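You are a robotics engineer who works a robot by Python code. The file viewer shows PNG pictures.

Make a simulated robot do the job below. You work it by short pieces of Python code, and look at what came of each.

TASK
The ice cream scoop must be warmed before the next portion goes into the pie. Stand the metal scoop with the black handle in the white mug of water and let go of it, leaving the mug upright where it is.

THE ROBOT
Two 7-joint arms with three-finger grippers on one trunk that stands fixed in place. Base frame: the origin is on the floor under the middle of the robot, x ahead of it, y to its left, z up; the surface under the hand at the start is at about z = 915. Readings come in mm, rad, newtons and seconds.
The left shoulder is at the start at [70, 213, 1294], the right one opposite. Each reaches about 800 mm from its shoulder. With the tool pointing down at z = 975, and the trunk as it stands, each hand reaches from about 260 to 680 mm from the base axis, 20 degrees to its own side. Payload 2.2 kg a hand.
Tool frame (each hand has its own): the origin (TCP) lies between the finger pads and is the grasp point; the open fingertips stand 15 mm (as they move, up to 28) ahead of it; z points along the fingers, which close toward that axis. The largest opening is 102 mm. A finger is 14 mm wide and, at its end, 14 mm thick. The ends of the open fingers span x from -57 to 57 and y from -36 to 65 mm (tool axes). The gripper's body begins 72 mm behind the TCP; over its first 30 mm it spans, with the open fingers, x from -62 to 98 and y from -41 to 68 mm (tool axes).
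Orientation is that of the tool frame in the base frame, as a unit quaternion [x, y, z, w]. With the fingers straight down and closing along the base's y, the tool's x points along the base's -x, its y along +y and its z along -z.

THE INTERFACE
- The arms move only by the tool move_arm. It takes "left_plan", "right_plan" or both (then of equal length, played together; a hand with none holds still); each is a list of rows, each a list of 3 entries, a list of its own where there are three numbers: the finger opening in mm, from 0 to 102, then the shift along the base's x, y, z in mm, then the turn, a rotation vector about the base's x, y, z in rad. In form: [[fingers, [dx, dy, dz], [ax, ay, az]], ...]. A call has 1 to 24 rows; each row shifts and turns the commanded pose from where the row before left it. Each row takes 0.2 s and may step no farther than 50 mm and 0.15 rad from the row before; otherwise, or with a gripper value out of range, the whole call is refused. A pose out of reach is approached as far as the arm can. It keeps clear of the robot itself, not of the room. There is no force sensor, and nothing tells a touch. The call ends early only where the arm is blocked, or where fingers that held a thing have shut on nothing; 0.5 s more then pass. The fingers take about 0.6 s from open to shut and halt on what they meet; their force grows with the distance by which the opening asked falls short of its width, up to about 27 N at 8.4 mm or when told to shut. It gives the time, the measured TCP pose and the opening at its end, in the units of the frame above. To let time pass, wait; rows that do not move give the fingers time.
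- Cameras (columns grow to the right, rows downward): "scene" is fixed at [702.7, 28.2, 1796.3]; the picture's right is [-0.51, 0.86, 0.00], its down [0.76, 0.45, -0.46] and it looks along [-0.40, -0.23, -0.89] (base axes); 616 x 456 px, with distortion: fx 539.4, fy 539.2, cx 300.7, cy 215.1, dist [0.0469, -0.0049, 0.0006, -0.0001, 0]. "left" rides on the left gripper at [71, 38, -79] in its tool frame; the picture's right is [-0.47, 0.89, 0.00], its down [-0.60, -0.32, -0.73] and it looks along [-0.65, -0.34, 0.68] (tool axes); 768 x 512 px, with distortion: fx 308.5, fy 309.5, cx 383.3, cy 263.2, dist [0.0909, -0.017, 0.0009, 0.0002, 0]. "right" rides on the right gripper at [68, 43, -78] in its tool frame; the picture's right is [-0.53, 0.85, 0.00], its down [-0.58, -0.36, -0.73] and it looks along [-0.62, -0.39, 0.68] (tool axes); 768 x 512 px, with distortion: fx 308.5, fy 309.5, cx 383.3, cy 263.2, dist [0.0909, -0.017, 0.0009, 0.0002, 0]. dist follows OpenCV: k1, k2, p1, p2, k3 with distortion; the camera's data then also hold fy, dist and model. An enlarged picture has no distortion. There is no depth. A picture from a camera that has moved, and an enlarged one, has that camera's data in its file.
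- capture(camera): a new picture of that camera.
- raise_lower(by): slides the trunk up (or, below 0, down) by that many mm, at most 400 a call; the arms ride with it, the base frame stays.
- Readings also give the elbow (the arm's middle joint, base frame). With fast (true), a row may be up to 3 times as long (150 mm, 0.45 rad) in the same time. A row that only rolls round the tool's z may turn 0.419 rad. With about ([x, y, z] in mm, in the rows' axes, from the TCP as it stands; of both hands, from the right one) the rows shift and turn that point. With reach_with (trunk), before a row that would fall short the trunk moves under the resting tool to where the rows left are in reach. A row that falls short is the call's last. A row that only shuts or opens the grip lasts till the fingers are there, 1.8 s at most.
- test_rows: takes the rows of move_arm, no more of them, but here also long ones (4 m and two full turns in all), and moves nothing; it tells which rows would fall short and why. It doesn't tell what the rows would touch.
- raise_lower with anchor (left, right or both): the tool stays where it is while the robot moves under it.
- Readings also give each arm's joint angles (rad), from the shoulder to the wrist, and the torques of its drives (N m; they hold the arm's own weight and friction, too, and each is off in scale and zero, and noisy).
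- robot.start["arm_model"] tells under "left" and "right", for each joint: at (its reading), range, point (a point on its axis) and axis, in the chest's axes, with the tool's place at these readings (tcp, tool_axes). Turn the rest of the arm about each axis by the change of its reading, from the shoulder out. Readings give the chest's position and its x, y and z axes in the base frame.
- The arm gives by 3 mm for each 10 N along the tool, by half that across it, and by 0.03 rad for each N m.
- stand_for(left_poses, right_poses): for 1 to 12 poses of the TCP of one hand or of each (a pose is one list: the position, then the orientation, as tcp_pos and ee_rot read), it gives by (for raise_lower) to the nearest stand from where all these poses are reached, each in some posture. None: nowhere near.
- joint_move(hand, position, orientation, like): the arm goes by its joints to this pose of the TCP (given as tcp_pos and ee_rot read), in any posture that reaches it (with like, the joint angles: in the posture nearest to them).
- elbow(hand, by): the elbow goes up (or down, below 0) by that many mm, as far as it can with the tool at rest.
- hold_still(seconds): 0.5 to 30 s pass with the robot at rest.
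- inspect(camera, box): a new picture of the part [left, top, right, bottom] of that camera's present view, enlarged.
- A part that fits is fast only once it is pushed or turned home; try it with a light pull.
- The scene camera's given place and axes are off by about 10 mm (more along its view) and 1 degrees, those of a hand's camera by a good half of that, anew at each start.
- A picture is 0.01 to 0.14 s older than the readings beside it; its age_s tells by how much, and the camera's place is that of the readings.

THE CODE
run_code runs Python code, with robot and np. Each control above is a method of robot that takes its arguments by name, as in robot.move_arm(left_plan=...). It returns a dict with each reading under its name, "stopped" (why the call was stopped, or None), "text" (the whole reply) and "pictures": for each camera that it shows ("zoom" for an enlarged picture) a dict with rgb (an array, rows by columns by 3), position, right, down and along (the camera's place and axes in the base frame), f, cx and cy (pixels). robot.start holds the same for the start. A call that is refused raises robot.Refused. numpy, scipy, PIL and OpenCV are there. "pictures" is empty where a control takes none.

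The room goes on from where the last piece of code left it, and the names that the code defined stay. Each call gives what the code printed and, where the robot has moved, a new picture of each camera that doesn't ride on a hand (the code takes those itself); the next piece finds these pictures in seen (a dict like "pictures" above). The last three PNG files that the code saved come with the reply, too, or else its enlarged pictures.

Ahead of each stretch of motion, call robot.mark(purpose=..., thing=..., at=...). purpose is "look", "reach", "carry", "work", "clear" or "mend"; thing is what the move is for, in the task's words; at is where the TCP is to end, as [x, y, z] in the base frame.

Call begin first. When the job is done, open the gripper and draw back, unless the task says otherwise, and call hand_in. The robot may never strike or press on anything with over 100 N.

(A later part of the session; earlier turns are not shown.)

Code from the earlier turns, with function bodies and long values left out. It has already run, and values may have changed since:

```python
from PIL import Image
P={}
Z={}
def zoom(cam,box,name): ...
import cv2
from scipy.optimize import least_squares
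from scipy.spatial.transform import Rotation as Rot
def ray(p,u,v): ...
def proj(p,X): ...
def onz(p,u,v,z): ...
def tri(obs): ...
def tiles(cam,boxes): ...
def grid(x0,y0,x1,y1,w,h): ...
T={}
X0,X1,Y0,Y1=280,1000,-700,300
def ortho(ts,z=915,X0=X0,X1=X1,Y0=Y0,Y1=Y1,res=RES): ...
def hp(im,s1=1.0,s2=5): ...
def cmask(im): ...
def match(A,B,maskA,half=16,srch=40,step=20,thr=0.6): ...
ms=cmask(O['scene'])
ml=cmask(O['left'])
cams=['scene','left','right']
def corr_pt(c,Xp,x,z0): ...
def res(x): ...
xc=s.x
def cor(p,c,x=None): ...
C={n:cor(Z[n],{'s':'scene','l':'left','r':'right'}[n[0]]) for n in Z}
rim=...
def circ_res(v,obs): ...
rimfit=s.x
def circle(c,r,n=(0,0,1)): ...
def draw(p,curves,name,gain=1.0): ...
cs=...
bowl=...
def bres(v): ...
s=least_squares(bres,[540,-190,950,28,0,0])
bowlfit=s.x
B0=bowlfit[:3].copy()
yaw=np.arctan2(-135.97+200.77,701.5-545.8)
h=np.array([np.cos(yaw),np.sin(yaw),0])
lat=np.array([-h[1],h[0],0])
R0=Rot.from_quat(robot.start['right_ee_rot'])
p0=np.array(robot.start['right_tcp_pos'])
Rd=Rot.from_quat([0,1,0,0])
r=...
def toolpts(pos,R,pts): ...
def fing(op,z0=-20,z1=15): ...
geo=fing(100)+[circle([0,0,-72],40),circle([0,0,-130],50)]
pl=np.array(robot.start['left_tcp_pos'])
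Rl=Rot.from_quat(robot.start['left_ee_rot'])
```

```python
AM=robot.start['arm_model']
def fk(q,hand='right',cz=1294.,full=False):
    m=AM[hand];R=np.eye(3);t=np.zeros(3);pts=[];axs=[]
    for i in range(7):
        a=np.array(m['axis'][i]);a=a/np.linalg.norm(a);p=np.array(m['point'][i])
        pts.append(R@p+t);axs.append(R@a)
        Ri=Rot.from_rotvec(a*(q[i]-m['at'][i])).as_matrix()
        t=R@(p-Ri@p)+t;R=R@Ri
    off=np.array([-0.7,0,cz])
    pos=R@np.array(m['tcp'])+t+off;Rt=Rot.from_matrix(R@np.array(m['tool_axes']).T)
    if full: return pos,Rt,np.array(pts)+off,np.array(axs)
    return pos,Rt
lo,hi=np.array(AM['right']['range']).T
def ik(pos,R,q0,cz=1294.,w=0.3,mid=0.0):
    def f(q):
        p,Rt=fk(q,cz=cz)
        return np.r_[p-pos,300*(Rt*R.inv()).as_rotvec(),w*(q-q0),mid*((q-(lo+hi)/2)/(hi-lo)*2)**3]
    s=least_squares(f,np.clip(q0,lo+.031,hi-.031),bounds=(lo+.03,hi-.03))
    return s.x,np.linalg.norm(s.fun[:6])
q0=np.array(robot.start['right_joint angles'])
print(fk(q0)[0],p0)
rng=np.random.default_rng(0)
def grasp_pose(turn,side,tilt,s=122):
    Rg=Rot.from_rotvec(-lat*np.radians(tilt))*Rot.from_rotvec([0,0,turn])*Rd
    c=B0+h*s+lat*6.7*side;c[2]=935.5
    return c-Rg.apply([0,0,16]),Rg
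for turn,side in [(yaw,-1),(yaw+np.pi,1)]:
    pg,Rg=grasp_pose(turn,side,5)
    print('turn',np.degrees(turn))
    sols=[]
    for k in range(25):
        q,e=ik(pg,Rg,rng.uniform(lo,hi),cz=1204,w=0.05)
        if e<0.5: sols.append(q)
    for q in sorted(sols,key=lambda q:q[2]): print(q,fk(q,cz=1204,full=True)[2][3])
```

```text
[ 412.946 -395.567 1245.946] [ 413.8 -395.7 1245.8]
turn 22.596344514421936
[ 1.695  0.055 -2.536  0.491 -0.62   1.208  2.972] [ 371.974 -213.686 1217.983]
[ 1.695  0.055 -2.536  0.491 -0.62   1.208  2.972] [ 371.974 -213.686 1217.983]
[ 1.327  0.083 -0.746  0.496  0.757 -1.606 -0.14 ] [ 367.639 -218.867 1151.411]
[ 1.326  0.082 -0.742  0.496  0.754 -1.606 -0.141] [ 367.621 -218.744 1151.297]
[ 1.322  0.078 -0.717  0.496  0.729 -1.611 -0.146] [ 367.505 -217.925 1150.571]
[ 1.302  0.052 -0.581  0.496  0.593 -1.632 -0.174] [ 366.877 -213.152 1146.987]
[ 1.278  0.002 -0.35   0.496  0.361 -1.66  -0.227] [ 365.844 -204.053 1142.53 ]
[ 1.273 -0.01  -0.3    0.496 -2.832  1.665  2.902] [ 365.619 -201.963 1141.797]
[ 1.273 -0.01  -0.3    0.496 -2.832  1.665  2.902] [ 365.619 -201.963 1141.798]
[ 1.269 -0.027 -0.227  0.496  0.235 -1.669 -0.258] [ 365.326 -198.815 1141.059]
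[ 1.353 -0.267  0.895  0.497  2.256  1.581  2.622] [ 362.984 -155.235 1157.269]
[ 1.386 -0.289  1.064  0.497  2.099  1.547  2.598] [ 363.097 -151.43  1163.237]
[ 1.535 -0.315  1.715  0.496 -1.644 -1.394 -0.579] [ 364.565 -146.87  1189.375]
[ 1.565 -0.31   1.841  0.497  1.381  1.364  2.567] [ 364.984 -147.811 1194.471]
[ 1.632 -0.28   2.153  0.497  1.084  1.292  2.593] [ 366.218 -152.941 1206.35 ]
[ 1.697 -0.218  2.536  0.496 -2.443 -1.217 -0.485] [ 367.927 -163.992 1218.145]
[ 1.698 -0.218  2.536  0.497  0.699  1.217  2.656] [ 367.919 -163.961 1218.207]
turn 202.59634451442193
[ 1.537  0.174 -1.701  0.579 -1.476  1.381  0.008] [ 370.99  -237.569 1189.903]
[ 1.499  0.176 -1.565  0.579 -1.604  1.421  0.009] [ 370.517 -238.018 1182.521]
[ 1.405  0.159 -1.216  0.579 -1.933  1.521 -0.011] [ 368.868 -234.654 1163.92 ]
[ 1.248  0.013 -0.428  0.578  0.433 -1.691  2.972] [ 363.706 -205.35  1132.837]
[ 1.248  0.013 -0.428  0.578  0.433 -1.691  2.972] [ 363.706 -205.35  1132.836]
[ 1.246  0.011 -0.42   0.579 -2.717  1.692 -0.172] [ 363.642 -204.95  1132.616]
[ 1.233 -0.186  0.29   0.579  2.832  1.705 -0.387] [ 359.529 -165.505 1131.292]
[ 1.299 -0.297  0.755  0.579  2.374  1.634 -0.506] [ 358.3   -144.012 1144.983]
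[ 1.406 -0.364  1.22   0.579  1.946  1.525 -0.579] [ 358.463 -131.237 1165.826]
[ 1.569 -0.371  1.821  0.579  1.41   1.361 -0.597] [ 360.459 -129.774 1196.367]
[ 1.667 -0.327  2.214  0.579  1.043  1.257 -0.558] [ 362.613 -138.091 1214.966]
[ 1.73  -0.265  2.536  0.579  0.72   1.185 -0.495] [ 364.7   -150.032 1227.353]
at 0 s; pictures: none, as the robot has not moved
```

```python
MUG=rimfit[:3].copy();ZC=xc[18]
ax0=np.array([701.5,-135.97,932.5])-np.array([*B0[:2],947.0]);ax0/=np.linalg.norm(ax0)
el0=np.arcsin(ax0[2]);print(np.degrees(el0))
def place_pose(pg,Rg,psi,lean,bowlpos):
    D=Rot.from_rotvec([0,0,psi-yaw])*Rot.from_rotvec(-lat*(np.pi/2-lean-el0))
    return bowlpos+D.apply(pg-B0),D*Rg
def interp(pa,Ra,pb,Rb,n):
    rv=(Rb*Ra.inv()).as_rotvec()
    return [(pa+(pb-pa)*t,Rot.from_rotvec(rv*t)*Ra) for t in np.linspace(0,1,n+1)[1:]]
def sim(qs,path,cz,mid=0.1):
    q=qs.copy();out=[];emax=0
    for p,R in path:
        q,e=ik(p,R,q,cz=cz,w=0.3,mid=mid);out.append(q);emax=max(e,emax)
    return np.array(out),emax
for name,turn,side,qs in [('same,23',yaw,-1,[1.386,-0.289,1.064,0.497,2.099,1.547,2.598]),('same,203',yaw+np.pi,1,[1.299,-0.297,0.755,0.579,2.374,1.634,-0.506]),('flip,23',yaw,-1,[1.327,0.083,-0.746,0.496,0.757,-1.606,-0.14])]:
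    pg,Rg=grasp_pose(turn,side,5)
    for psi in [-60,-40,-20,0,22,45,70,90]:
        ps=np.radians(psi);u=np.array([np.cos(ps),np.sin(ps),0])
        bf=np.array([*MUG[:2],ZC+35])-10*u
        pf,Rf=place_pose(pg,Rg,ps,np.radians(30),bf)
        path=interp(pg,Rg,pg+[-10,0,80],Rg,2)+interp(pg+[-10,0,80],Rg,pf+[0,0,110],Rf,10)+interp(pf+[0,0,110],Rf,pf,Rf,3)
        Q,e=sim(np.array(qs),path,1204)
        pts=fk(Q[-1],cz=1204,full=True)[2]
        print(name,psi,'err %.1f'%e,'margin %.2f'%np.minimum(Q-lo,hi-Q).min(),Q[-1].round(2),pts[3].round(),pts[5].round())
```

```text
-4.913556461181591
same,23 -60 err 142.8 margin 0.03 [ 0.47 -0.37 -0.53  2.48  1.56  1.98  2.97] [215. -90. 969.] [ 263.  -73. 1244.]
same,23 -40 err 115.9 margin 0.03 [ 0.45 -0.37 -0.48  2.48  1.88  1.96  2.97] [212. -92. 966.] [ 271.  -83. 1239.]
same,23 -20 err 83.6 margin 0.03 [ 0.15 -0.37 -0.25  2.48  2.47  1.47  2.97] [137. -97. 932.] [ 293. -127. 1163.]
same,23 0 err 60.3 margin 0.03 [-0.06 -0.37 -0.25  2.48  2.75  1.22  2.97] [ 81. -97. 924.] [ 280. -126. 1120.]
same,23 22 err 91.3 margin 0.03 [ 0.03 -0.37 -0.34  2.48  2.83  1.41  2.87] [105. -95. 927.] [ 280. -109. 1145.]
same,23 45 err 213.6 margin 0.03 [ 2.2  -0.37  2.54  2.48  2.14  1.88  0.3 ] [ 315. -119. 1353.] [ 288. -295. 1138.]
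same,23 70 err 138.3 margin 0.03 [ 2.19 -0.37  2.54  2.26  1.83  1.88  0.24] [ 317. -119. 1351.] [ 349. -299. 1139.]
same,23 90 err 79.8 margin 0.03 [ 2.15 -0.35  2.54  2.05  1.56  1.91  0.2 ] [ 323. -125. 1343.] [ 404. -299. 1140.]
same,203 -60 err 29.5 margin 0.03 [ 0.28 -0.29 -0.66  2.09  1.62  1.93  0.7 ] [ 170. -112.  937.] [ 322.    8. 1140.]
same,203 -40 err 27.5 margin 0.03 [ 0.2  -0.17 -0.72  2.32  1.88  1.8   0.58] [ 149. -144.  920.] [ 277.  -27. 1140.]
same,203 -20 err 29.6 margin 0.03 [ 0.01 -0.23 -0.6   2.48  2.16  1.48  0.33] [  96. -130.  914.] [ 252.  -68. 1138.]
same,203 0 err 52.5 margin 0.03 [ 0.17  0.1  -0.59  2.48  2.63  1.52  0.43] [ 143. -226.  910.] [ 269.  -99. 1126.]
same,203 22 err 87.0 margin 0.03 [ 0.   -0.37 -0.37  2.48  2.83  1.39 -0.27] [ 97. -94. 927.] [ 276. -103. 1141.]
same,203 45 err 161.4 margin 0.03 [ 0.04 -0.37 -0.52  2.48  2.83  1.55 -0.35] [105. -91. 929.] [ 264.  -75. 1160.]
same,203 70 err 148.6 margin 0.03 [ 2.19 -0.37  2.54  2.31  1.81  1.89 -2.94] [ 317. -119. 1352.] [ 336. -299. 1138.]
same,203 90 err 89.3 margin 0.03 [ 2.17 -0.36  2.54  2.1   1.55  1.92 -2.97] [ 321. -122. 1346.] [ 392. -299. 1141.]
flip,23 -60 err 0.2 margin 0.03 [ 2.08  0.02 -2.24  2.14  1.51 -1.98  2.97] [ 342. -197. 1335.] [ 310.    1. 1140.]
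flip,23 -40 err 0.0 margin 0.03 [ 2.11  0.08 -2.27  2.37  1.2  -1.93  2.89] [ 339. -217. 1343.] [ 268.  -37. 1140.]
flip,23 -20 err 24.4 margin 0.03 [ 1.99  0.27 -2.25  2.48  0.74 -1.98  2.6 ] [ 347. -272. 1309.] [ 255.  -73. 1135.]
flip,23 0 err 58.1 margin 0.03 [ 0.19  0.18 -0.57  2.48 -0.45 -1.52  0.49] [ 150. -251.  914.] [ 275. -112. 1123.]
flip,23 22 err 58.4 margin 0.03 [ 0.38  0.9  -0.6   2.48  0.28 -1.02  0.79] [ 166. -439. 1026.] [ 298. -212. 1123.]
flip,23 45 err 17.7 margin 0.03 [ 0.38  1.19 -0.56  2.48  0.79 -0.59  0.46] [ 139. -487. 1095.] [ 298. -261. 1137.]
flip,23 70 err 0.0 margin 0.14 [ 0.21  0.64 -0.03  2.28  1.55 -1.22 -0.52] [ 147. -392.  972.] [ 348. -292. 1140.]
flip,23 90 err 0.0 margin 0.13 [ 0.38  0.61 -0.12  2.05  1.82 -1.46 -0.79] [ 188. -383.  982.] [ 404. -299. 1140.]
at 0 s; pictures: none, as the robot has not moved
```

```python
for cz in [1294,1350,1400]:
  for name,turn,side,qs in [('same,203',yaw+np.pi,1,[1.406,-0.3,1.22,0.579,1.946,1.525,-0.579])]:
    pg,Rg=grasp_pose(turn,side,5)
    for psi in [-60,-45,-30,-15,0,22]:
        ps=np.radians(psi);u=np.array([np.cos(ps),np.sin(ps),0])
        bf=np.array([*MUG[:2],ZC+35])-10*u
        pf,Rf=place_pose(pg,Rg,ps,np.radians(30),bf)
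        pl_=pg+[0,0,cz-1204]
        path=interp(pl_,Rg,pf+[0,0,105],Rf,12)+interp(pf+[0,0,105],Rf,pf,Rf,3)+interp(pf,Rf,pf-Rf.apply([0,0,50])+[0,0,30],Rf,2)
        Q,e=sim(np.array(qs),path,cz)
        pts=fk(Q[14],cz=cz,full=True)[2]
        print(cz,psi,'err %.1f'%e,'margin',np.minimum(Q-lo,hi-Q).min(0).round(2),'\n    ',Q[11].round(2),Q[14].round(2),pts[3].round(),pts[5].round())
for by in [0]:
    for psi in [-60,-45,-30,-15,0,22,60,80]:
        ps=np.radians(psi);u=np.array([np.cos(ps),np.sin(ps),0])
        bf=np.array([*MUG[:2],ZC+35])-10*u
        pf,Rf=place_pose(pg,Rg,ps,np.radians(30),bf)
        print(psi,robot.stand_for(right_poses=[list(p)+list(Rf.as_quat()) for p in [pf,pf+[0,0,105],pf-Rf.apply([0,0,50])+[0,0,30]]])['text'])
```

```text
1294 -60 err 0.0 margin [1.25 0.03 1.8  0.41 0.26 0.06 1.98] 
     [ 0.32 -0.3  -0.66  2.1   1.61  1.95  0.65] [ 0.1  -0.2  -0.65  1.97  1.7   1.83  1.02] [ 121. -135. 1006.] [ 322.    8. 1140.]
1294 -45 err 0.0 margin [1.17 0.03 1.74 0.24 0.23 0.12 2.08] 
     [ 0.24 -0.24 -0.7   2.27  1.78  1.82  0.55] [ 0.02 -0.1  -0.69  2.13  1.85  1.67  0.92] [  97. -164.  996.] [ 287.  -17. 1140.]
1294 -30 err 0.0 margin [1.06 0.03 1.73 0.08 0.19 0.12 2.19] 
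     [ 0.15 -0.2  -0.68  2.43  2.    1.69  0.42] [-0.07 -0.01 -0.68  2.28  2.03  1.48  0.81] [  69. -192.  992.] [ 260.  -49. 1140.]
1294 -15 err 23.2 margin [0.69 0.03 1.93 0.03 0.13 0.11 2.47] 
     [ 0.01 -0.34 -0.56  2.48  2.21  1.41  0.18] [-0.31 -0.17 -0.47  2.41  2.28  1.06  0.45] [   5. -151. 1005.] [ 242.  -88. 1140.]
1294 0 err 57.2 margin [0.64 0.03 1.98 0.03 0.03 0.09 2.44] 
     [ 0.24  0.06 -0.59  2.48  2.64  1.61  0.39] [-0.4  -0.28 -0.27  2.48  2.81  0.89 -0.08] [ -17. -122. 1018.] [ 235. -129. 1138.]
1294 22 err 86.2 margin [1.02 0.03 0.03 0.03 0.03 0.03 0.88] 
     [ 0.1  -0.37 -0.36  2.48  2.83  1.49 -0.25] [ 0.42  1.01 -1.11  2.48  2.83  0.99  1.24] [ 155. -455. 1133.] [ 250. -191. 1133.]
1350 -60 err 0.0 margin [1.18 0.03 1.83 0.45 0.26 0.14 1.79] 
     [ 0.18 -0.26 -0.65  2.05  1.65  1.87  0.85] [ 0.03 -0.18 -0.63  1.85  1.73  1.76  1.21] [ 100. -143. 1057.] [ 322.    8. 1140.]
1350 -45 err 0.0 margin [1.06 0.03 1.77 0.3  0.23 0.16 1.89] 
     [ 0.08 -0.19 -0.68  2.21  1.8   1.7   0.74] [-0.07 -0.08 -0.66  2.01  1.85  1.57  1.11] [  72. -172. 1050.] [ 287.  -17. 1140.]
1350 -30 err 0.0 margin [0.93 0.03 1.78 0.14 0.18 0.16 2.01] 
     [-0.03 -0.15 -0.65  2.37  2.    1.51  0.6 ] [-0.17  0.01 -0.64  2.15  1.99  1.34  0.99] [  41. -199. 1049.] [ 260.  -49. 1140.]
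1350 -15 err 4.5 margin [0.75 0.03 1.92 0.03 0.12 0.15 2.26] 
     [-0.17 -0.19 -0.53  2.48  2.28  1.25  0.34] [-0.32 -0.01 -0.49  2.26  2.21  0.99  0.74] [  -2. -197. 1056.] [ 242.  -88. 1140.]
1350 0 err 28.4 margin [0.5  0.03 2.05 0.03 0.03 0.14 2.44] 
     [-0.27 -0.37 -0.32  2.48  2.71  1.01 -0.11] [-0.46 -0.2  -0.24  2.34  2.8   0.69  0.04] [ -37. -146. 1074.] [ 234. -130. 1140.]
1350 22 err 72.2 margin [0.88 0.03 0.37 0.03 0.03 0.09 1.17] 
     [ 1.58  0.97 -2.19  2.48  2.83  1.12  1.84] [ 0.52  1.01 -1.37  2.36  2.61  0.96  1.46] [ 165. -454. 1193.] [ 244. -191. 1140.]
1400 -60 err 0.0 margin [1.13 0.03 1.86 0.5  0.26 0.19 1.63] 
     [ 0.08 -0.23 -0.63  1.97  1.68  1.79  1.02] [-0.01 -0.17 -0.6   1.71  1.75  1.69  1.37] [  90. -146. 1105.] [ 322.    8. 1140.]
1400 -45 err 0.0 margin [1.   0.03 1.81 0.37 0.22 0.19 1.73] 
     [-0.03 -0.17 -0.65  2.13  1.81  1.59  0.91] [-0.11 -0.07 -0.63  1.87  1.83  1.48  1.27] [  60. -175. 1100.] [ 287.  -17. 1140.]
1400 -30 err 0.0 margin [0.86 0.03 1.84 0.23 0.18 0.19 1.85] 
     [-0.16 -0.12 -0.61  2.28  1.98  1.35  0.75] [-0.22  0.   -0.6   2.    1.94  1.22  1.15] [  26. -199. 1100.] [ 260.  -49. 1140.]
1400 -15 err 0.0 margin [0.68 0.03 1.98 0.11 0.11 0.18 2.09] 
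     [-0.29 -0.12 -0.49  2.4   2.27  1.09  0.49] [-0.36 -0.01 -0.45  2.11  2.12  0.85  0.91] [ -14. -198. 1109.] [ 242.  -88. 1140.]
1400 0 err 11.1 margin [0.56 0.03 2.05 0.03 0.03 0.17 2.44] 
     [-0.37 -0.17 -0.31  2.48  2.75  0.93  0.06] [-0.46 -0.07 -0.27  2.18  2.63  0.56  0.35] [ -39. -186. 1118.] [ 234. -130. 1140.]
1400 22 err 72.8 margin [1.04 0.03 0.03 0.03 0.03 0.14 0.92] 
     [ 0.46  1.02 -1.16  2.48  2.82  1.    1.27] [ 0.29  0.93 -1.22  2.2   2.47  0.82  1.47] [ 136. -440. 1210.] [ 244. -191. 1140.]
-60 by: 0.0
-45 by: 0.0
-30 by: 0.0
-15 by: 100.0
0 by: 100.0
22 by: -400.0
60 by: 0.0
80 by: 0.0
at 0 s; pictures: scene
```

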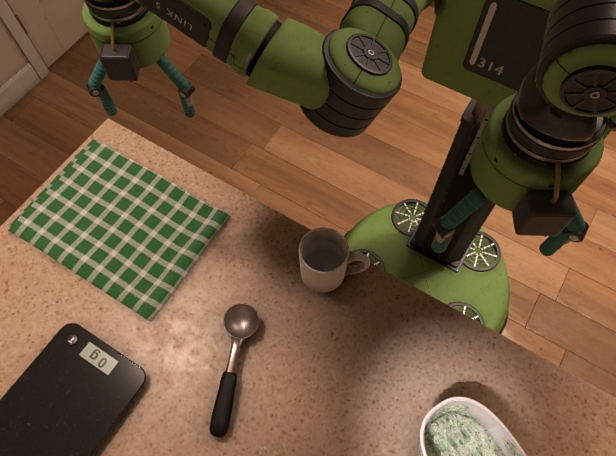

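```python
def intool(p,pos,R):
    q=dict(p);q['position']=R.inv().apply(p['position']-pos)
    for a in['right','down','along']: q[a]=R.inv().apply(p[a])
    return q
a=intool(C['s_rgrip'],p0,R0);b=intool(C['s_lgrip'],pl,Rl)
for u,v in [((203,280),(320,360)),((297,282),(425,364)),((168,200),(363,305)),((280,200),(477,310)),((210,393),(114,398)),((481,398),(400,400))]:
    print(tri([(a,*u),(b,*v)]))
pg,Rg=grasp_pose(yaw+np.pi,1,5)
w1=pg-h*12;w1[2]=1095
q1,e=ik(w1,Rg,np.array([1.3,-0.28,0.7,0.7,2.4,1.65,-0.5]));print(w1,q1,e)
for t in np.linspace(0,1,7):
    p,R,pts,_=fk(q0+(q1-q0)*t,full=True);print(p.round(),R.apply([0,0,1]).round(2),pts[3].round(),pts[5].round())
```

```text
(array([-55.374,  19.61 , -86.395]), [np.float64(0.9754922509557492), np.float64(0.9754922509557982)])
(array([-40.798,  45.523, -86.185]), [np.float64(1.169294324853186), np.float64(1.1692943248531749)])
(array([ -54.806,   19.641, -120.244]), [np.float64(1.406294409061527), np.float64(1.406294409061563)])
(array([ -36.966,   46.411, -117.047]), [np.float64(2.5946477667291683), np.float64(2.5946477667291665)])
(array([-46.137, -26.572,  10.971]), [np.float64(1.3987023517826724), np.float64(1.398702351782687)])
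(array([ 4.675, 60.05 , 11.133]), [np.float64(0.6067105278463442), np.float64(0.6067105278464092)])
[ 643.473 -152.855 1095.   ] [ 1.315 -0.34   0.693  0.765  2.391  1.808 -0.568] 0.00020141660920660763
[ 413. -396. 1246.] [-0.  0. -1.] [ 359. -144. 1351.] [ 413. -396. 1459.]
[ 475. -391. 1251.] [ 0.07 -0.1  -0.99] [ 361. -142. 1333.] [ 460. -369. 1462.]
[ 535. -368. 1246.] [ 0.14 -0.15 -0.98] [ 363. -140. 1315.] [ 506. -335. 1455.]
[ 587. -328. 1228.] [ 0.18 -0.16 -0.97] [ 363. -138. 1296.] [ 548. -295. 1435.]
[ 625. -276. 1196.] [ 0.2  -0.12 -0.97] [ 362. -135. 1278.] [ 583. -251. 1404.]
[ 645. -215. 1150.] [ 0.16 -0.05 -0.99] [ 359. -133. 1260.] [ 610. -205. 1361.]
[ 643. -153. 1095.] [ 0.08  0.03 -1.  ] [ 356. -130. 1242.] [ 626. -160. 1308.]
at 0 s; pictures: none, as the robot has not moved
```

```python
robot.mark(purpose='reach',thing='metal scoop with the black handle',at=[float(v) for v in pg])
like=[1.3,-0.3,0.6,0.76,2.48,1.8,-0.53]
r=robot.joint_move(hand='right',position=[float(v) for v in w1],orientation=[float(v) for v in Rg.as_quat()],like=like)
print(r['text'])
S=[{'pos':p0,'R':R0,'P':P['right'],'T':T['right'],'read':robot.start}]
def snap(r,name,tl=True):
    p=robot.capture(camera='right')['pictures']['right']
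    Image.fromarray(p['rgb']).save(name+'.png')
    d={'pos':np.array(r['right_tcp_pos']),'R':Rot.from_quat(r['right_ee_rot']),'P':p,'read':r}
    if tl: d['T']=tiles('right',grid(0,0,768,512,192,128))
    return d
S.append(snap(r,'r1'))
L1=robot.capture(camera='left')['pictures']['left'];Image.fromarray(L1['rgb']).save('l1.png')
```

```text
t: 3.2
left_tcp_pos: [410.4, 44.1, 1328.4]
left_ee_rot: [0.0, 1.0, 0.001, -0.001]
left_gripper_width: 100.0
left_joint angles: [2.03, 0.342, -1.333, 1.553, -1.115, 1.943, -1.791]
left_joint torques: [12.35, 1.56, 5.83, -2.63, 0.07, 0.04, -0.04]
left_elbow: [327.6, 288.4, 1427.3]
right_tcp_pos: [642.8, -153.6, 1094.9]
right_ee_rot: [0.979, 0.197, 0.043, -0.009]
right_gripper_width: 99.6
right_joint angles: [1.302, -0.33, 0.649, 0.771, 2.433, 1.822, -0.56]
right_joint torques: [18.12, -0.23, -3.92, 4.7, 0.21, -0.15, 0.1]
right_elbow: [355.2, -131.4, 1237.0]
trunk travel left (down, up): [-831.0, 109.0]
chest position: [-0.7, -0.0, 1293.6]
chest axes: [[1.0, 0.0, 0.0], [0.0, 1.0, 0.0], [0.0, 0.0, 1.0]]
at 3 s; pictures: scene, r1.png, l1.png
```

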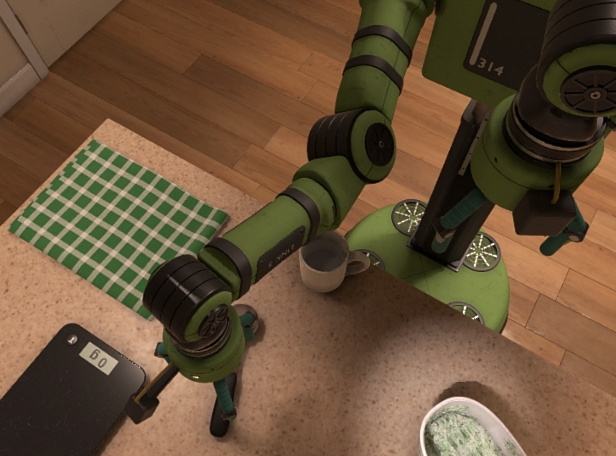

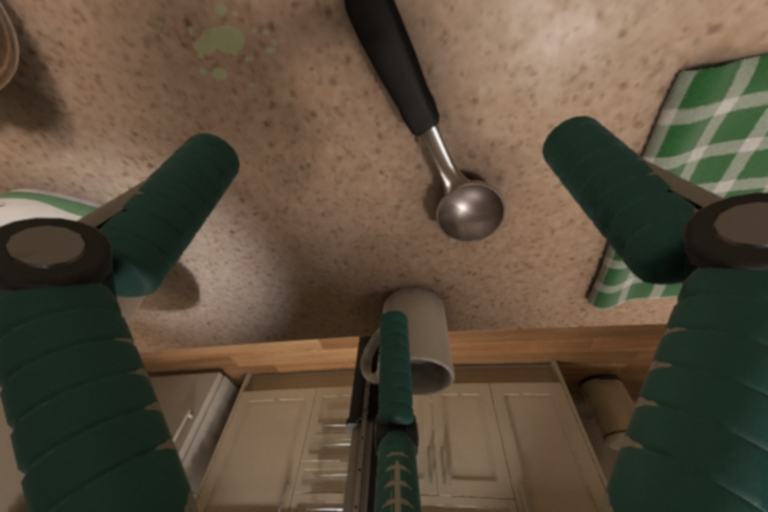

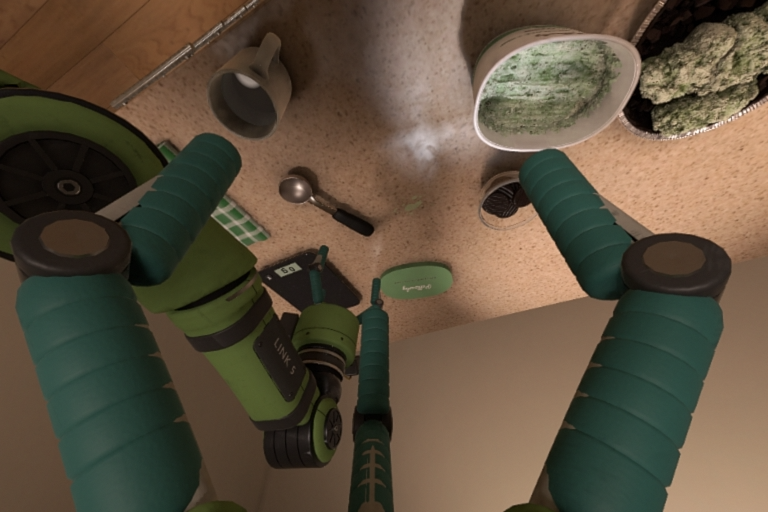

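```python
zoom('left',[300,235,400,315],'l_rf1')
r=robot.raise_lower(by=-90)
print(r['text'])
S.append(snap(r,'r2'))
L2=robot.capture(camera='left')['pictures']['left'];Image.fromarray(L2['rgb']).save('l2.png')
SL=[{'pos':pl,'R':Rl,'P':P['left'],'T':T['left']},{'pos':np.array(r['left_tcp_pos']),'R':Rot.from_quat(r['left_ee_rot']),'P':L2,'T':tiles('left',grid(0,0,768,384,192,128))}]
```

```text
l_rf1 (512, 768, 3) {'position': array([ 340.3,   80.8, 1408. ]), 'right': array([ 0.466,  0.885, -0.002]), 'down': array([ 0.604, -0.317,  0.731]), 'along': array([ 0.647, -0.341, -0.682]), 'f': 1985.1, 'cx': 596.5, 'cy': 180.9, 'age_s': 0.041}
t: 5.0
left_tcp_pos: [410.5, 44.5, 1239.2]
left_ee_rot: [0.001, 1.0, 0.001, -0.001]
left_gripper_width: 100.0
left_joint angles: [2.032, 0.344, -1.335, 1.555, -1.112, 1.941, -1.791]
left_joint torques: [11.84, 2.31, 5.73, -2.38, 0.01, -0.04, 0.03]
left_elbow: [328.9, 288.5, 1341.7]
right_tcp_pos: [642.5, -152.9, 1006.0]
right_ee_rot: [0.979, 0.197, 0.043, -0.01]
right_gripper_width: 99.6
right_joint angles: [1.304, -0.33, 0.649, 0.77, 2.435, 1.824, -0.559]
right_joint torques: [17.92, -0.02, -3.84, 4.19, 0.15, -0.29, 0.18]
right_elbow: [357.9, -133.5, 1149.0]
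trunk travel left (down, up): [-741.0, 199.0]
chest position: [-0.3, -0.3, 1204.1]
chest axes: [[1.0, 0.0, 0.0004], [0.0, 1.0, 0.0], [-0.0004, 0.0, 1.0]]
at 5 s; pictures: scene, l_rf1.png, r2.png, l2.png
```

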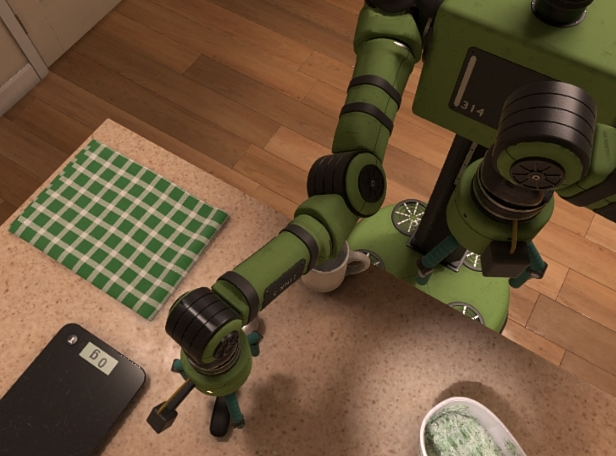

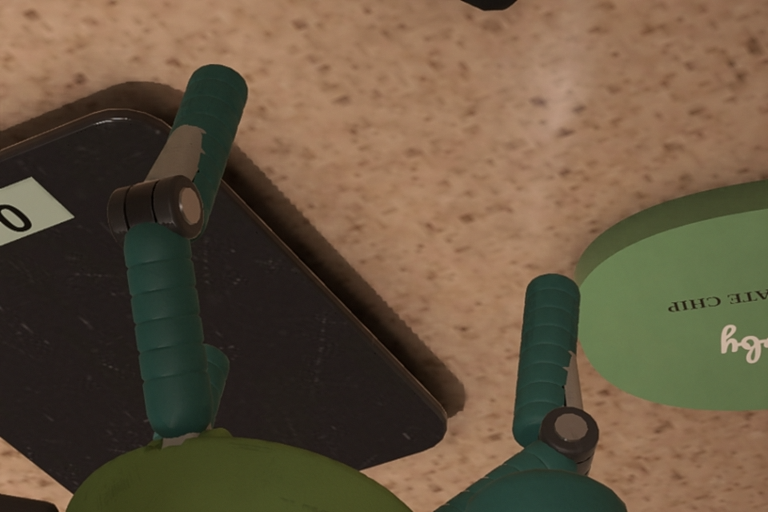

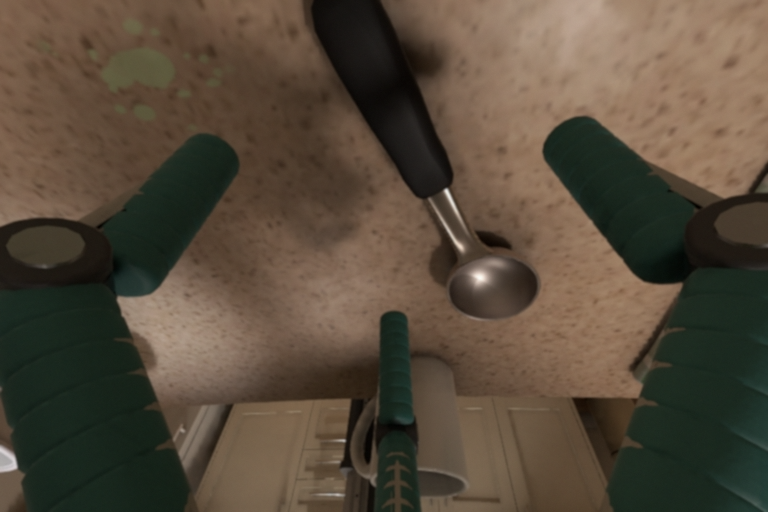

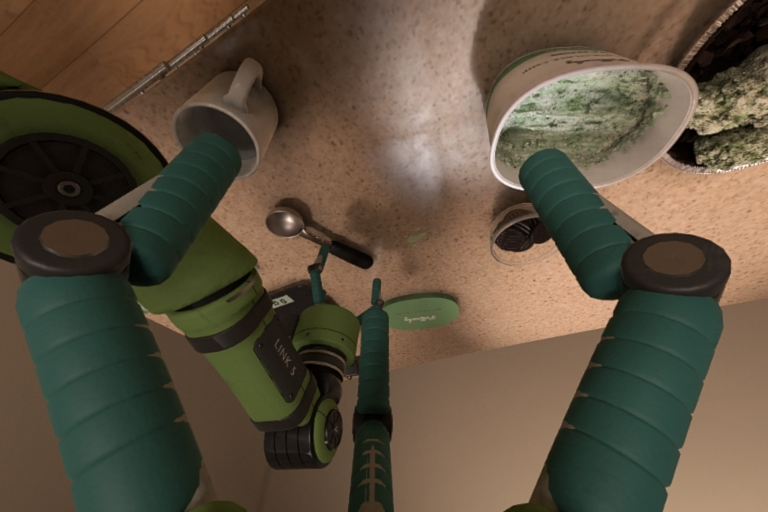

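```python
V={'S':{'P':P['scene'],'T':T['scene'],'cam':0},'L0':dict(SL[0],cam=1),'L2':dict(SL[1],cam=1),'R0':dict(S[0],cam=2),'R1':dict(S[1],cam=2),'R2':dict(S[2],cam=2)}
for k in V: V[k]['O']=ortho(V[k]['T'])
def addmatch(a,b,m,srch=40,thr=0.55):
    q=match(V[a]['O'],V[b]['O'],m,srch=srch,thr=thr)
    H,inl=cv2.findHomography(q[:,:2],q[:,2:4],cv2.RANSAC,0.8)
    q=q[inl[:,0]>0]
    print(a,b,len(inl),len(q),(q[:,2:4]-q[:,:2]).mean(0))
    MM[a,b]=(np.c_[X0+q[:,0],Y0+q[:,1],np.full(len(q),915.)],np.c_[X0+q[:,2],Y0+q[:,3],np.full(len(q),915.)])
MM={}
for b in ['L0','L2','R0','R1','R2']: addmatch('S',b,ms)
for b in ['L2','R0','R1','R2']: addmatch('L0',b,ml)
names=['L0','L2','R0','R1','R2']
def vcorr(k,x):
    v=V[k];c=v['cam']*6
    if k=='S': return x[0:3],Rot.from_rotvec(x[3:6])
    t=v['R'].apply(x[c:c+3]);w=v['R'].apply(x[c+3:c+6])
    if k in names:
        j=19+6*names.index(k);t=t+x[j:j+3];w=w+x[j+3:j+6]
    return t,Rot.from_rotvec(w)
def vpt(k,Xp,x):
    t,R=vcorr(k,x);o=V[k]['P']['position'];d=R.apply(Xp-o);o=o+t
    return o+d*((x[18]-o[2])/d[:,2])[:,None]
def res2(x):
    r=[(vpt(a,A,x)-vpt(b,B,x))[:,:2].ravel()/0.5 for (a,b),(A,B) in MM.items()]
    sig=np.r_[[8]*3,[0.012]*3,[4]*3,[0.007]*3,[4]*3,[0.007]*3]
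    r+=[x[:18]/sig,[(x[18]-915)/6],x[19:]/np.tile([0.5]*3+[0.0015]*3,len(names))]
    return np.concatenate(r)
def solve():
    n=len(names)
    s=least_squares(res2,np.r_[np.zeros(18),915,np.zeros(6*n)],x_scale=np.r_[([1]*3+[.002]*3)*3,1,([1]*3+[.002]*3)*n])
    print(s.x[:18].reshape(3,6),s.x[18],'\n',s.x[19:].reshape(-1,6),np.std(s.fun[:-19-6*n])*0.5)
    print(np.sqrt(np.diag(np.linalg.inv(s.jac.T@s.jac)))[:19]);return s.x
xb=solve()
def vc(p,k):
    t,R=vcorr(k,xb);q=dict(p);q['position']=p['position']+t
    for a in['right','down','along']: q[a]=R.apply(p[a])
    return q
zoom('left',[290,225,400,315],'l_rf2')
zoom('scene',[165,320,285,445],'s_rf2')
zoom('right',[290,0,560,330],'r_sc2');
```

```text
S L0 155 147 [ 10.569 -21.771]
S L2 111 101 [  8.08 -21.97]
S R0 62 52 [ 19.16  -13.058]
S R1 187 180 [ 10.148 -26.482]
S R2 153 146 [  6.086 -23.858]
L0 L2 237 208 [-0.86   0.614]
L0 R0 154 152 [14.272  3.984]
L0 R1 111 96 [ 3.259 -1.245]
L0 R2 89 71 [-0.423  1.331]
[[ 3.776 -6.    -3.929 -0.014 -0.005  0.021]
 [-0.457  3.22  -1.621  0.006 -0.004 -0.002]
 [-5.883 -4.865  1.887  0.002  0.007  0.007]] 918.5011274704291 
 [[-0.487  0.358 -0.962  0.    -0.001 -0.   ]
 [ 0.494 -0.308  0.987 -0.     0.001  0.   ]
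 [ 0.038 -0.04   0.028 -0.001  0.001  0.001]
 [-0.006  0.263  0.336 -0.001  0.    -0.001]
 [-0.053 -0.249 -0.398 -0.    -0.     0.   ]] 0.16085177646886795
[1.479 1.177 2.827 0.001 0.001 0.004 1.648 1.33  2.464 0.001 0.001 0.004
 0.643 0.85  2.46  0.001 0.001 0.004 2.603]
l_rf2 (512, 768, 3) {'position': array([ 338.6,   81.7, 1316.4]), 'right': array([ 0.467,  0.884, -0.001]), 'down': array([ 0.602, -0.317,  0.733]), 'along': array([ 0.648, -0.342, -0.68 ]), 'f': 1765.5, 'cx': 601.0, 'cy': 217.5, 'age_s': 0.039}
s_rf2 (456, 616, 3) {'position': array([ 702.7,   28.2, 1796.3]), 'right': array([-0.509,  0.861,  0.   ]), 'down': array([ 0.764,  0.452, -0.46 ]), 'along': array([-0.396, -0.234, -0.888]), 'f': 1988.0, 'cx': 585.3, 'cy': -384.7, 'age_s': 0.099}
r_sc2 (512, 768, 3) {'position': array([ 715.8, -168.3, 1089.7]), 'right': array([-0.164, -0.985, -0.048]), 'down': array([-0.729,  0.088,  0.679]), 'along': array([-0.665,  0.147, -0.733]), 'f': 500.2, 'cx': 319.7, 'cy': 404.7, 'age_s': 0.044}
at 5 s; pictures: l_rf2.png, s_rf2.png, r_sc2.png
```

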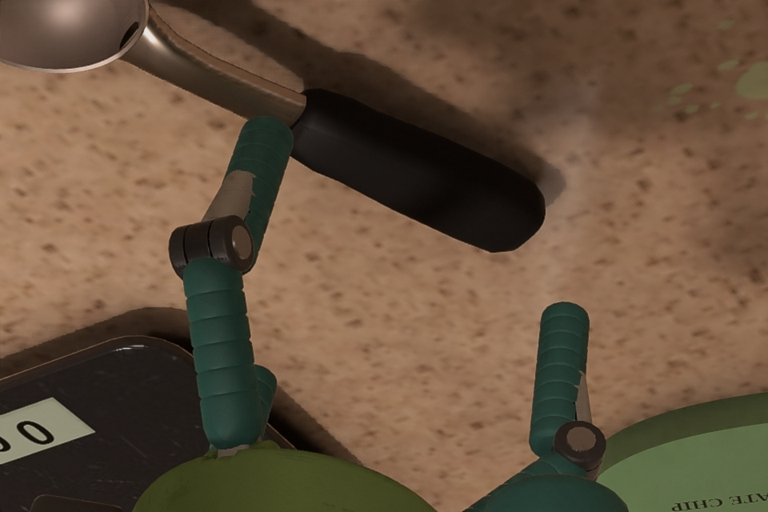

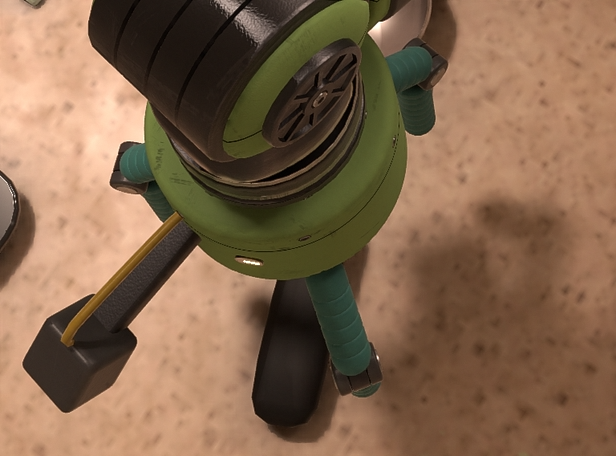

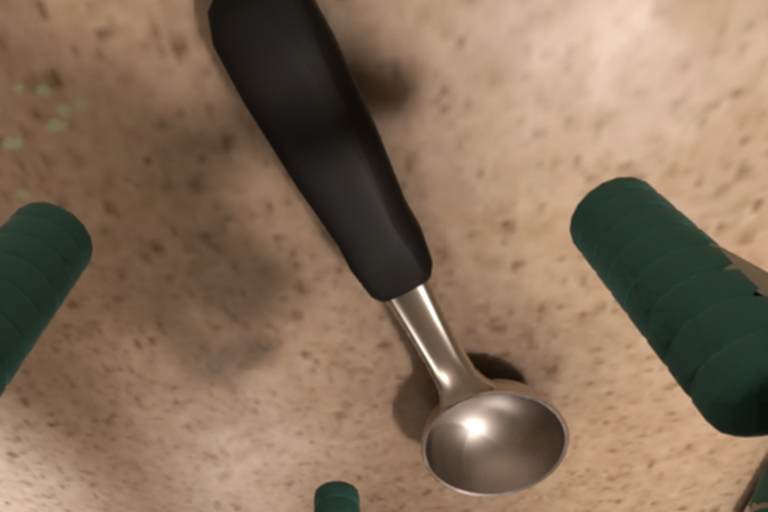

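```python
for k in V: print(k,V[k]['P']['position'],V[k]['T'][0]['position'],V[k]['T'][-1]['position'],V[k]['P']['along'],V[k]['T'][-1]['along'])
rr=robot.capture(camera='right');print(rr['text'],rr.keys())
for k in ['R0','R1','R2','L0','L2']:
    print(k,intool(V[k]['P'],V[k]['pos'],V[k]['R'])['position'],intool(V[k]['P'],V[k]['pos'],V[k]['R'])['along'],intool(V[k]['P'],V[k]['pos'],V[k]['R'])['right'])
```

```text
S [ 702.7   28.2 1796.3] [ 702.7   28.2 1796.3] [ 702.7   28.2 1796.3] [-0.396 -0.234 -0.888] [-0.396 -0.234 -0.888]
L0 [ 340.4   80.8 1407.9] [ 340.4   80.8 1407.9] [ 340.4   80.8 1407.9] [ 0.647 -0.341 -0.682] [ 0.647 -0.341 -0.682]
L2 [ 338.6   81.7 1316.4] [ 338.6   81.7 1316.4] [ 338.6   81.7 1316.4] [ 0.648 -0.342 -0.68 ] [ 0.648 -0.342 -0.68 ]
R0 [ 344.3 -352.9 1323.9] [ 344.3 -352.9 1323.9] [ 344.3 -352.9 1323.9] [ 0.618 -0.391 -0.682] [ 0.618 -0.391 -0.682]
R1 [ 716.1 -169.  1177.7] [ 716.1 -169.  1177.7] [ 716.1 -169.  1177.7] [-0.664  0.145 -0.734] [-0.664  0.145 -0.734]
R2 [ 715.8 -168.3 1089.7] [ 715.8 -168.3 1089.7] [ 715.8 -168.3 1089.7] [-0.665  0.147 -0.733] [-0.665  0.147 -0.733]
taken dict_keys(['stopped', 'text', 'taken', 'pictures'])
R0 [ 69.5    42.644 -78.185] [-0.618 -0.389  0.683] [-0.535  0.845 -0.003]
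R1 [ 68.672  42.499 -77.097] [-0.618 -0.39   0.682] [-0.534  0.845 -0.   ]
R2 [ 68.786  42.339 -78.049] [-0.619 -0.39   0.682] [-0.535  0.845 -0.001]
L0 [ 70.159  36.859 -79.386] [-0.648 -0.343  0.68 ] [-0.466  0.885  0.002]
L2 [ 72.129  37.21  -76.982] [-0.65  -0.342  0.679] [-0.465  0.885  0.001]
at 5 s; pictures: none, as the robot has not moved
```

```python
def res2(x):
    r=[(vpt(a,A,x)-vpt(b,B,x))[:,:2].ravel()/0.5 for (a,b),(A,B) in MM.items()]
    sig=np.r_[[8]*3,[0.012]*3,[4]*3,[0.007]*3,[4]*3,[0.007]*3]
    r+=[x[:18]/sig,[(x[18]-915)/6],x[19:]/np.tile([0.9]*3+[0.0015]*3,len(names))]
    return np.concatenate(r)
xb=solve()
zoom('right',[160,100,280,200],'r_f330');zoom('right',[520,90,640,190],'r_f90');zoom('right',[355,295,435,365],'r_f210')
def tips(op):
    out=[]
    for a in np.radians([90,210,330]):
        c=np.array([np.cos(a),np.sin(a),0])*(op/2+7)
        out.append(np.r_[circle(c+[0,0,15],5.5)[::3],circle(c+[0,0,13],7)[::3]])
    return out
pc,Rc=S[2]['pos'],S[2]['R']
g=[toolpts(pc,Rc,t) for t in tips(99.6)]
draw(vc(Z['l_rf2'],'L2'),g,'a.png',1.5);draw(vc(Z['s_rf2'],'S'),g,'b.png')
ims=[draw(vc(Z[n],'R2'),g,'c.png',1.3) for n in ['r_f330','r_f210','r_f90']]
Image.fromarray(np.hstack([i[:,128:640] for i in ims])).save('c.png')
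```

```text
[[ 3.427 -6.536 -4.917 -0.014 -0.005  0.021]
 [-0.845  2.459 -1.423  0.006 -0.004 -0.002]
 [-6.164 -4.696  1.719  0.002  0.007  0.007]] 919.1273539842296 
 [[-0.494  0.415 -1.08   0.    -0.001 -0.   ]
 [ 0.536 -0.292  1.152 -0.     0.001  0.   ]
 [ 0.139 -0.098 -0.224 -0.001  0.001  0.001]
 [-0.091  0.291  0.357 -0.001  0.    -0.001]
 [-0.134 -0.233 -0.236 -0.    -0.     0.   ]] 0.16021001637392834
[1.599 1.552 3.206 0.001 0.001 0.004 1.83  1.797 2.504 0.001 0.001 0.004
 0.943 0.968 2.493 0.001 0.001 0.004 2.798]
r_f330 (512, 768, 3) {'position': array([ 715.8, -168.3, 1089.7]), 'right': array([-0.164, -0.985, -0.048]), 'down': array([-0.729,  0.088,  0.679]), 'along': array([-0.665,  0.147, -0.733]), 'f': 1620.4, 'cx': 1210.3, 'cy': 830.0, 'age_s': 0.044}
r_f90 (512, 768, 3) {'position': array([ 715.8, -168.3, 1089.7]), 'right': array([-0.164, -0.985, -0.048]), 'down': array([-0.729,  0.088,  0.679]), 'along': array([-0.665,  0.147, -0.733]), 'f': 1628.3, 'cx': -606.5, 'cy': 878.4, 'age_s': 0.044}
r_f210 (512, 768, 3) {'position': array([ 715.8, -168.3, 1089.7]), 'right': array([-0.164, -0.985, -0.048]), 'down': array([-0.729,  0.088,  0.679]), 'along': array([-0.665,  0.147, -0.733]), 'f': 2293.0, 'cx': 297.5, 'cy': -234.8, 'age_s': 0.044}
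at 5 s; pictures: a.png, b.png, c.png
```

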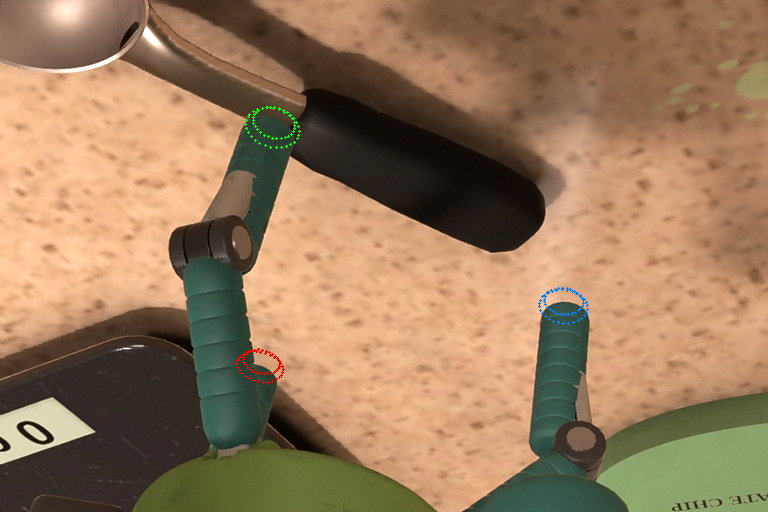

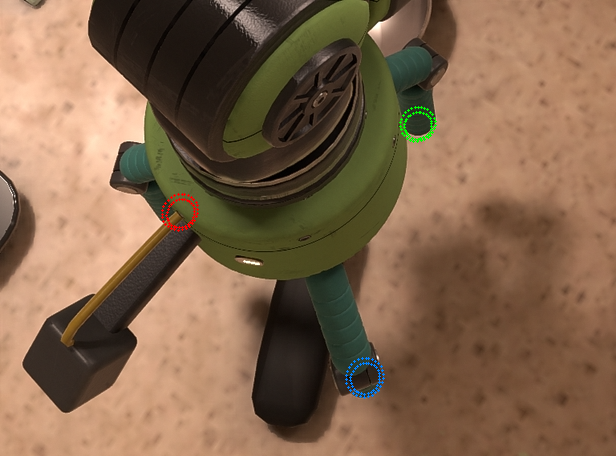

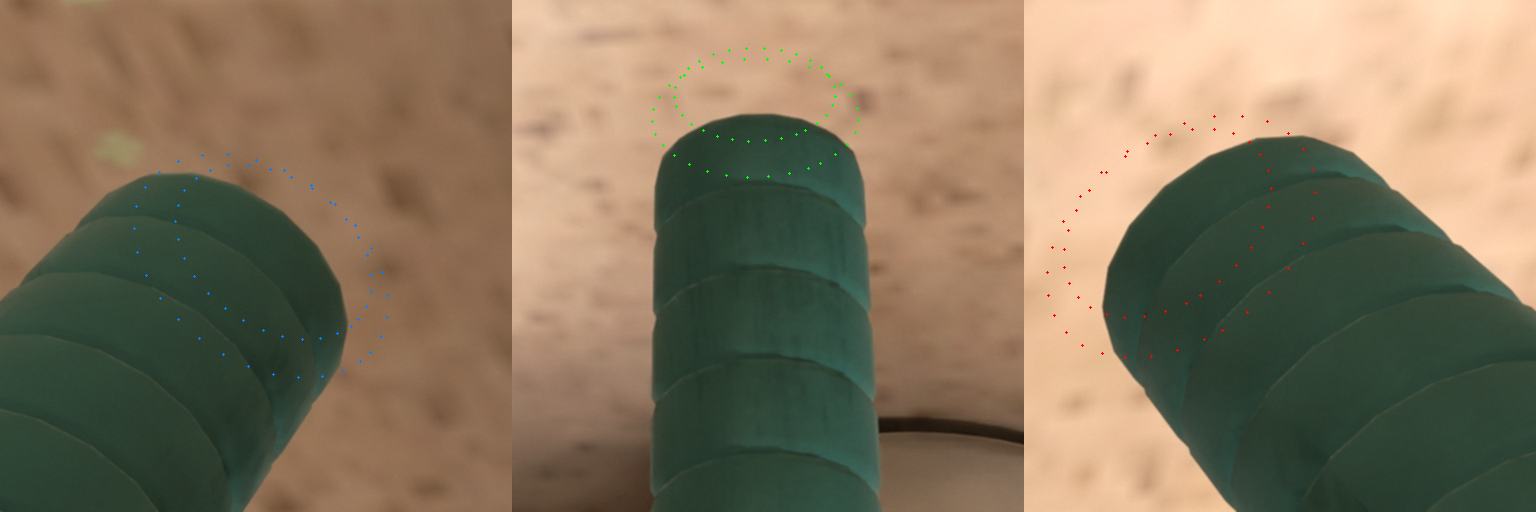

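```python
def res2(x):
    r=[(vpt(a,A,x)-vpt(b,B,x))[:,:2].ravel()/0.5 for (a,b),(A,B) in MM.items()]
    sig=np.r_[[8]*3,[0.012]*3,[4]*3,[0.007]*3,[4]*3,[0.007]*3]
    r+=[x[:18]/sig,[(x[18]-914.8)/0.5],x[19:]/np.tile([0.9]*3+[0.0015]*3,len(names))]
    return np.concatenate(r)
xb=solve()
for n in ['s_mug','s_scoop','s_bowl']: C[n]=vc(Z[n],'S')
for n in ['l_mug','l_scoop','l_handle']: C[n]=vc(Z[n],'L0')
C['r_scoop']=vc(Z['r_scoop'],'R0');C['r_sc2']=vc(Z['r_sc2'],'R2');C['l_rf2']=vc(Z['l_rf2'],'L2')
bowl['r_sc2']=[(421,448),(569,437),(490,497),(495,390),(545,478),(440,480)]
s=least_squares(bres,[540,-190,950,28,0,0]);print('bowl',s.x,np.std(s.fun));bowlfit=s.x
s=least_squares(circ_res,[394,-116,1020,40],args=(rim,));print('rim',s.x,np.std(s.fun));rimfit=s.x
print('handle start',tri([(C['s_scoop'],294,237),(C['l_scoop'],417,303),(C['r_scoop'],435,297),(C['r_sc2'],402,281)]))
he=tri([(C['s_scoop'],257,426),(C['l_scoop'],596,402),(C['r_scoop'],545,440)]);print('handle end',he)
B0=bowlfit[:3].copy();MUG=rimfit[:3].copy();ZC=xb[18]
yaw=np.arctan2(*(he[0]-B0)[[1,0]]);h=np.array([np.cos(yaw),np.sin(yaw),0]);lat=np.array([-h[1],h[0],0]);print(np.degrees(yaw))
# visual hull of the black handle
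ss=np.arange(70,185,1.);ll=np.arange(-25,25.1,.5);zz=np.arange(910,960,.5)
G=np.stack(np.meshgrid(ss,ll,zz,indexing='ij'),-1).reshape(-1,3)
W=np.array([*B0[:2],0])+G[:,:1]*h+G[:,1:2]*lat+G[:,2:]*np.array([0,0,1.])
ok=np.ones(len(W),bool);mk=[]
for n in ['s_scoop','l_handle','r_scoop','r_sc2','l_rf2']:
    p=C[n];f=p['rgb'].astype(float)
    m=((f[...,0]-f[...,2])<(16 if n!='r_sc2' else 25))&(f.max(2)<110)
    m=cv2.morphologyEx(m.astype(np.uint8),cv2.MORPH_CLOSE,np.ones((5,5)))>0;mk.append(cv2.resize(m.astype(np.uint8)*255,(300,200)))
    D=W-p['position'];zc=D@p['along'];u=np.round(D@p['right']/zc*p['f']+p['cx']).astype(int);v=np.round(D@p['down']/zc*p['f']+p['cy']).astype(int)
    ins=(u>=0)&(v>=0)&(u<m.shape[1])&(v<m.shape[0])
    o=np.ones(len(W),bool);o[ins]=m[v[ins],u[ins]];ok&=o
Hh=ok.reshape(len(ss),len(ll),len(zz))
for i in range(0,len(ss),5):
    if Hh[i].any():
        a=np.where(Hh[i].any(1))[0];b=np.where(Hh[i].any(0))[0];print(ss[i],ll[a[0]],ll[a[-1]],zz[b[0]],zz[b[-1]])
Image.fromarray(np.hstack(mk)).save('a.png')
Image.fromarray(cv2.resize(np.hstack([Hh[i].T[::-1] for i in (20,30,40,50,60,70,80,90)]).astype(np.uint8)*255,None,fx=2,fy=2)).save('b.png')
ims=[draw(vc(Z[n],'R2'),g,'c.png',1.3) for n in ['r_f330','r_f210','r_f90']]
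Image.fromarray(np.hstack([i[:,128:640] for i in ims])).save('c.png')
```

```text
[[ 3.988 -5.692 -6.676 -0.014 -0.005  0.021]
 [-0.39   3.454  1.458  0.006 -0.004 -0.002]
 [-5.796 -4.831  5.131  0.002  0.007  0.007]] 914.9335270208419 
 [[-0.506  0.438 -1.033  0.    -0.001 -0.   ]
 [ 0.525 -0.264  0.96  -0.     0.001  0.   ]
 [ 0.111 -0.14   0.078 -0.001  0.001  0.001]
 [-0.068  0.284  0.241 -0.001  0.    -0.001]
 [-0.112 -0.246 -0.594 -0.    -0.     0.   ]] 0.1606624938335007
[1.557 1.45  2.991 0.001 0.001 0.004 1.807 1.675 1.641 0.001 0.001 0.004
 0.912 0.965 1.093 0.001 0.001 0.004 0.494]
bowl [ 549.948 -202.25   941.947   28.608    0.103    0.036] 0.4323718754297728
rim [ 400.187 -137.755 1009.19    39.719] 0.2454398895270479
handle start (array([ 624.985, -171.283,  933.838]), [np.float64(0.7864028343872478), np.float64(0.2590779275165283), np.float64(0.3749208168593747), np.float64(0.7357119056143329)])
handle end (array([ 706.221, -136.64 ,  928.332]), [np.float64(0.8132394113097474), np.float64(0.9124795309039926), np.float64(0.15646361202919823)])
22.774861206733064
85.0 -11.5 10.0 927.5 950.0
90.0 -12.0 10.5 918.0 954.0
95.0 -12.5 11.0 912.0 955.0
100.0 -12.0 11.0 910.0 955.5
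105.0 -12.0 11.0 910.0 955.5
110.0 -12.5 11.0 910.0 955.5
115.0 -13.0 11.5 910.0 955.0
120.0 -13.5 12.0 910.0 954.5
125.0 -14.0 12.0 910.0 955.0
130.0 -14.0 12.5 910.0 954.5
135.0 -14.0 12.5 910.0 955.0
140.0 -14.0 12.5 910.0 954.0
145.0 -14.5 12.5 910.0 951.5
150.0 -14.5 12.5 910.0 949.5
155.0 -14.0 12.0 910.0 945.5
160.0 -13.5 11.5 910.0 941.0
165.0 -13.0 11.5 910.0 936.5
170.0 -9.5 7.0 910.0 931.5
at 5 s; pictures: a.png, b.png, c.png
```

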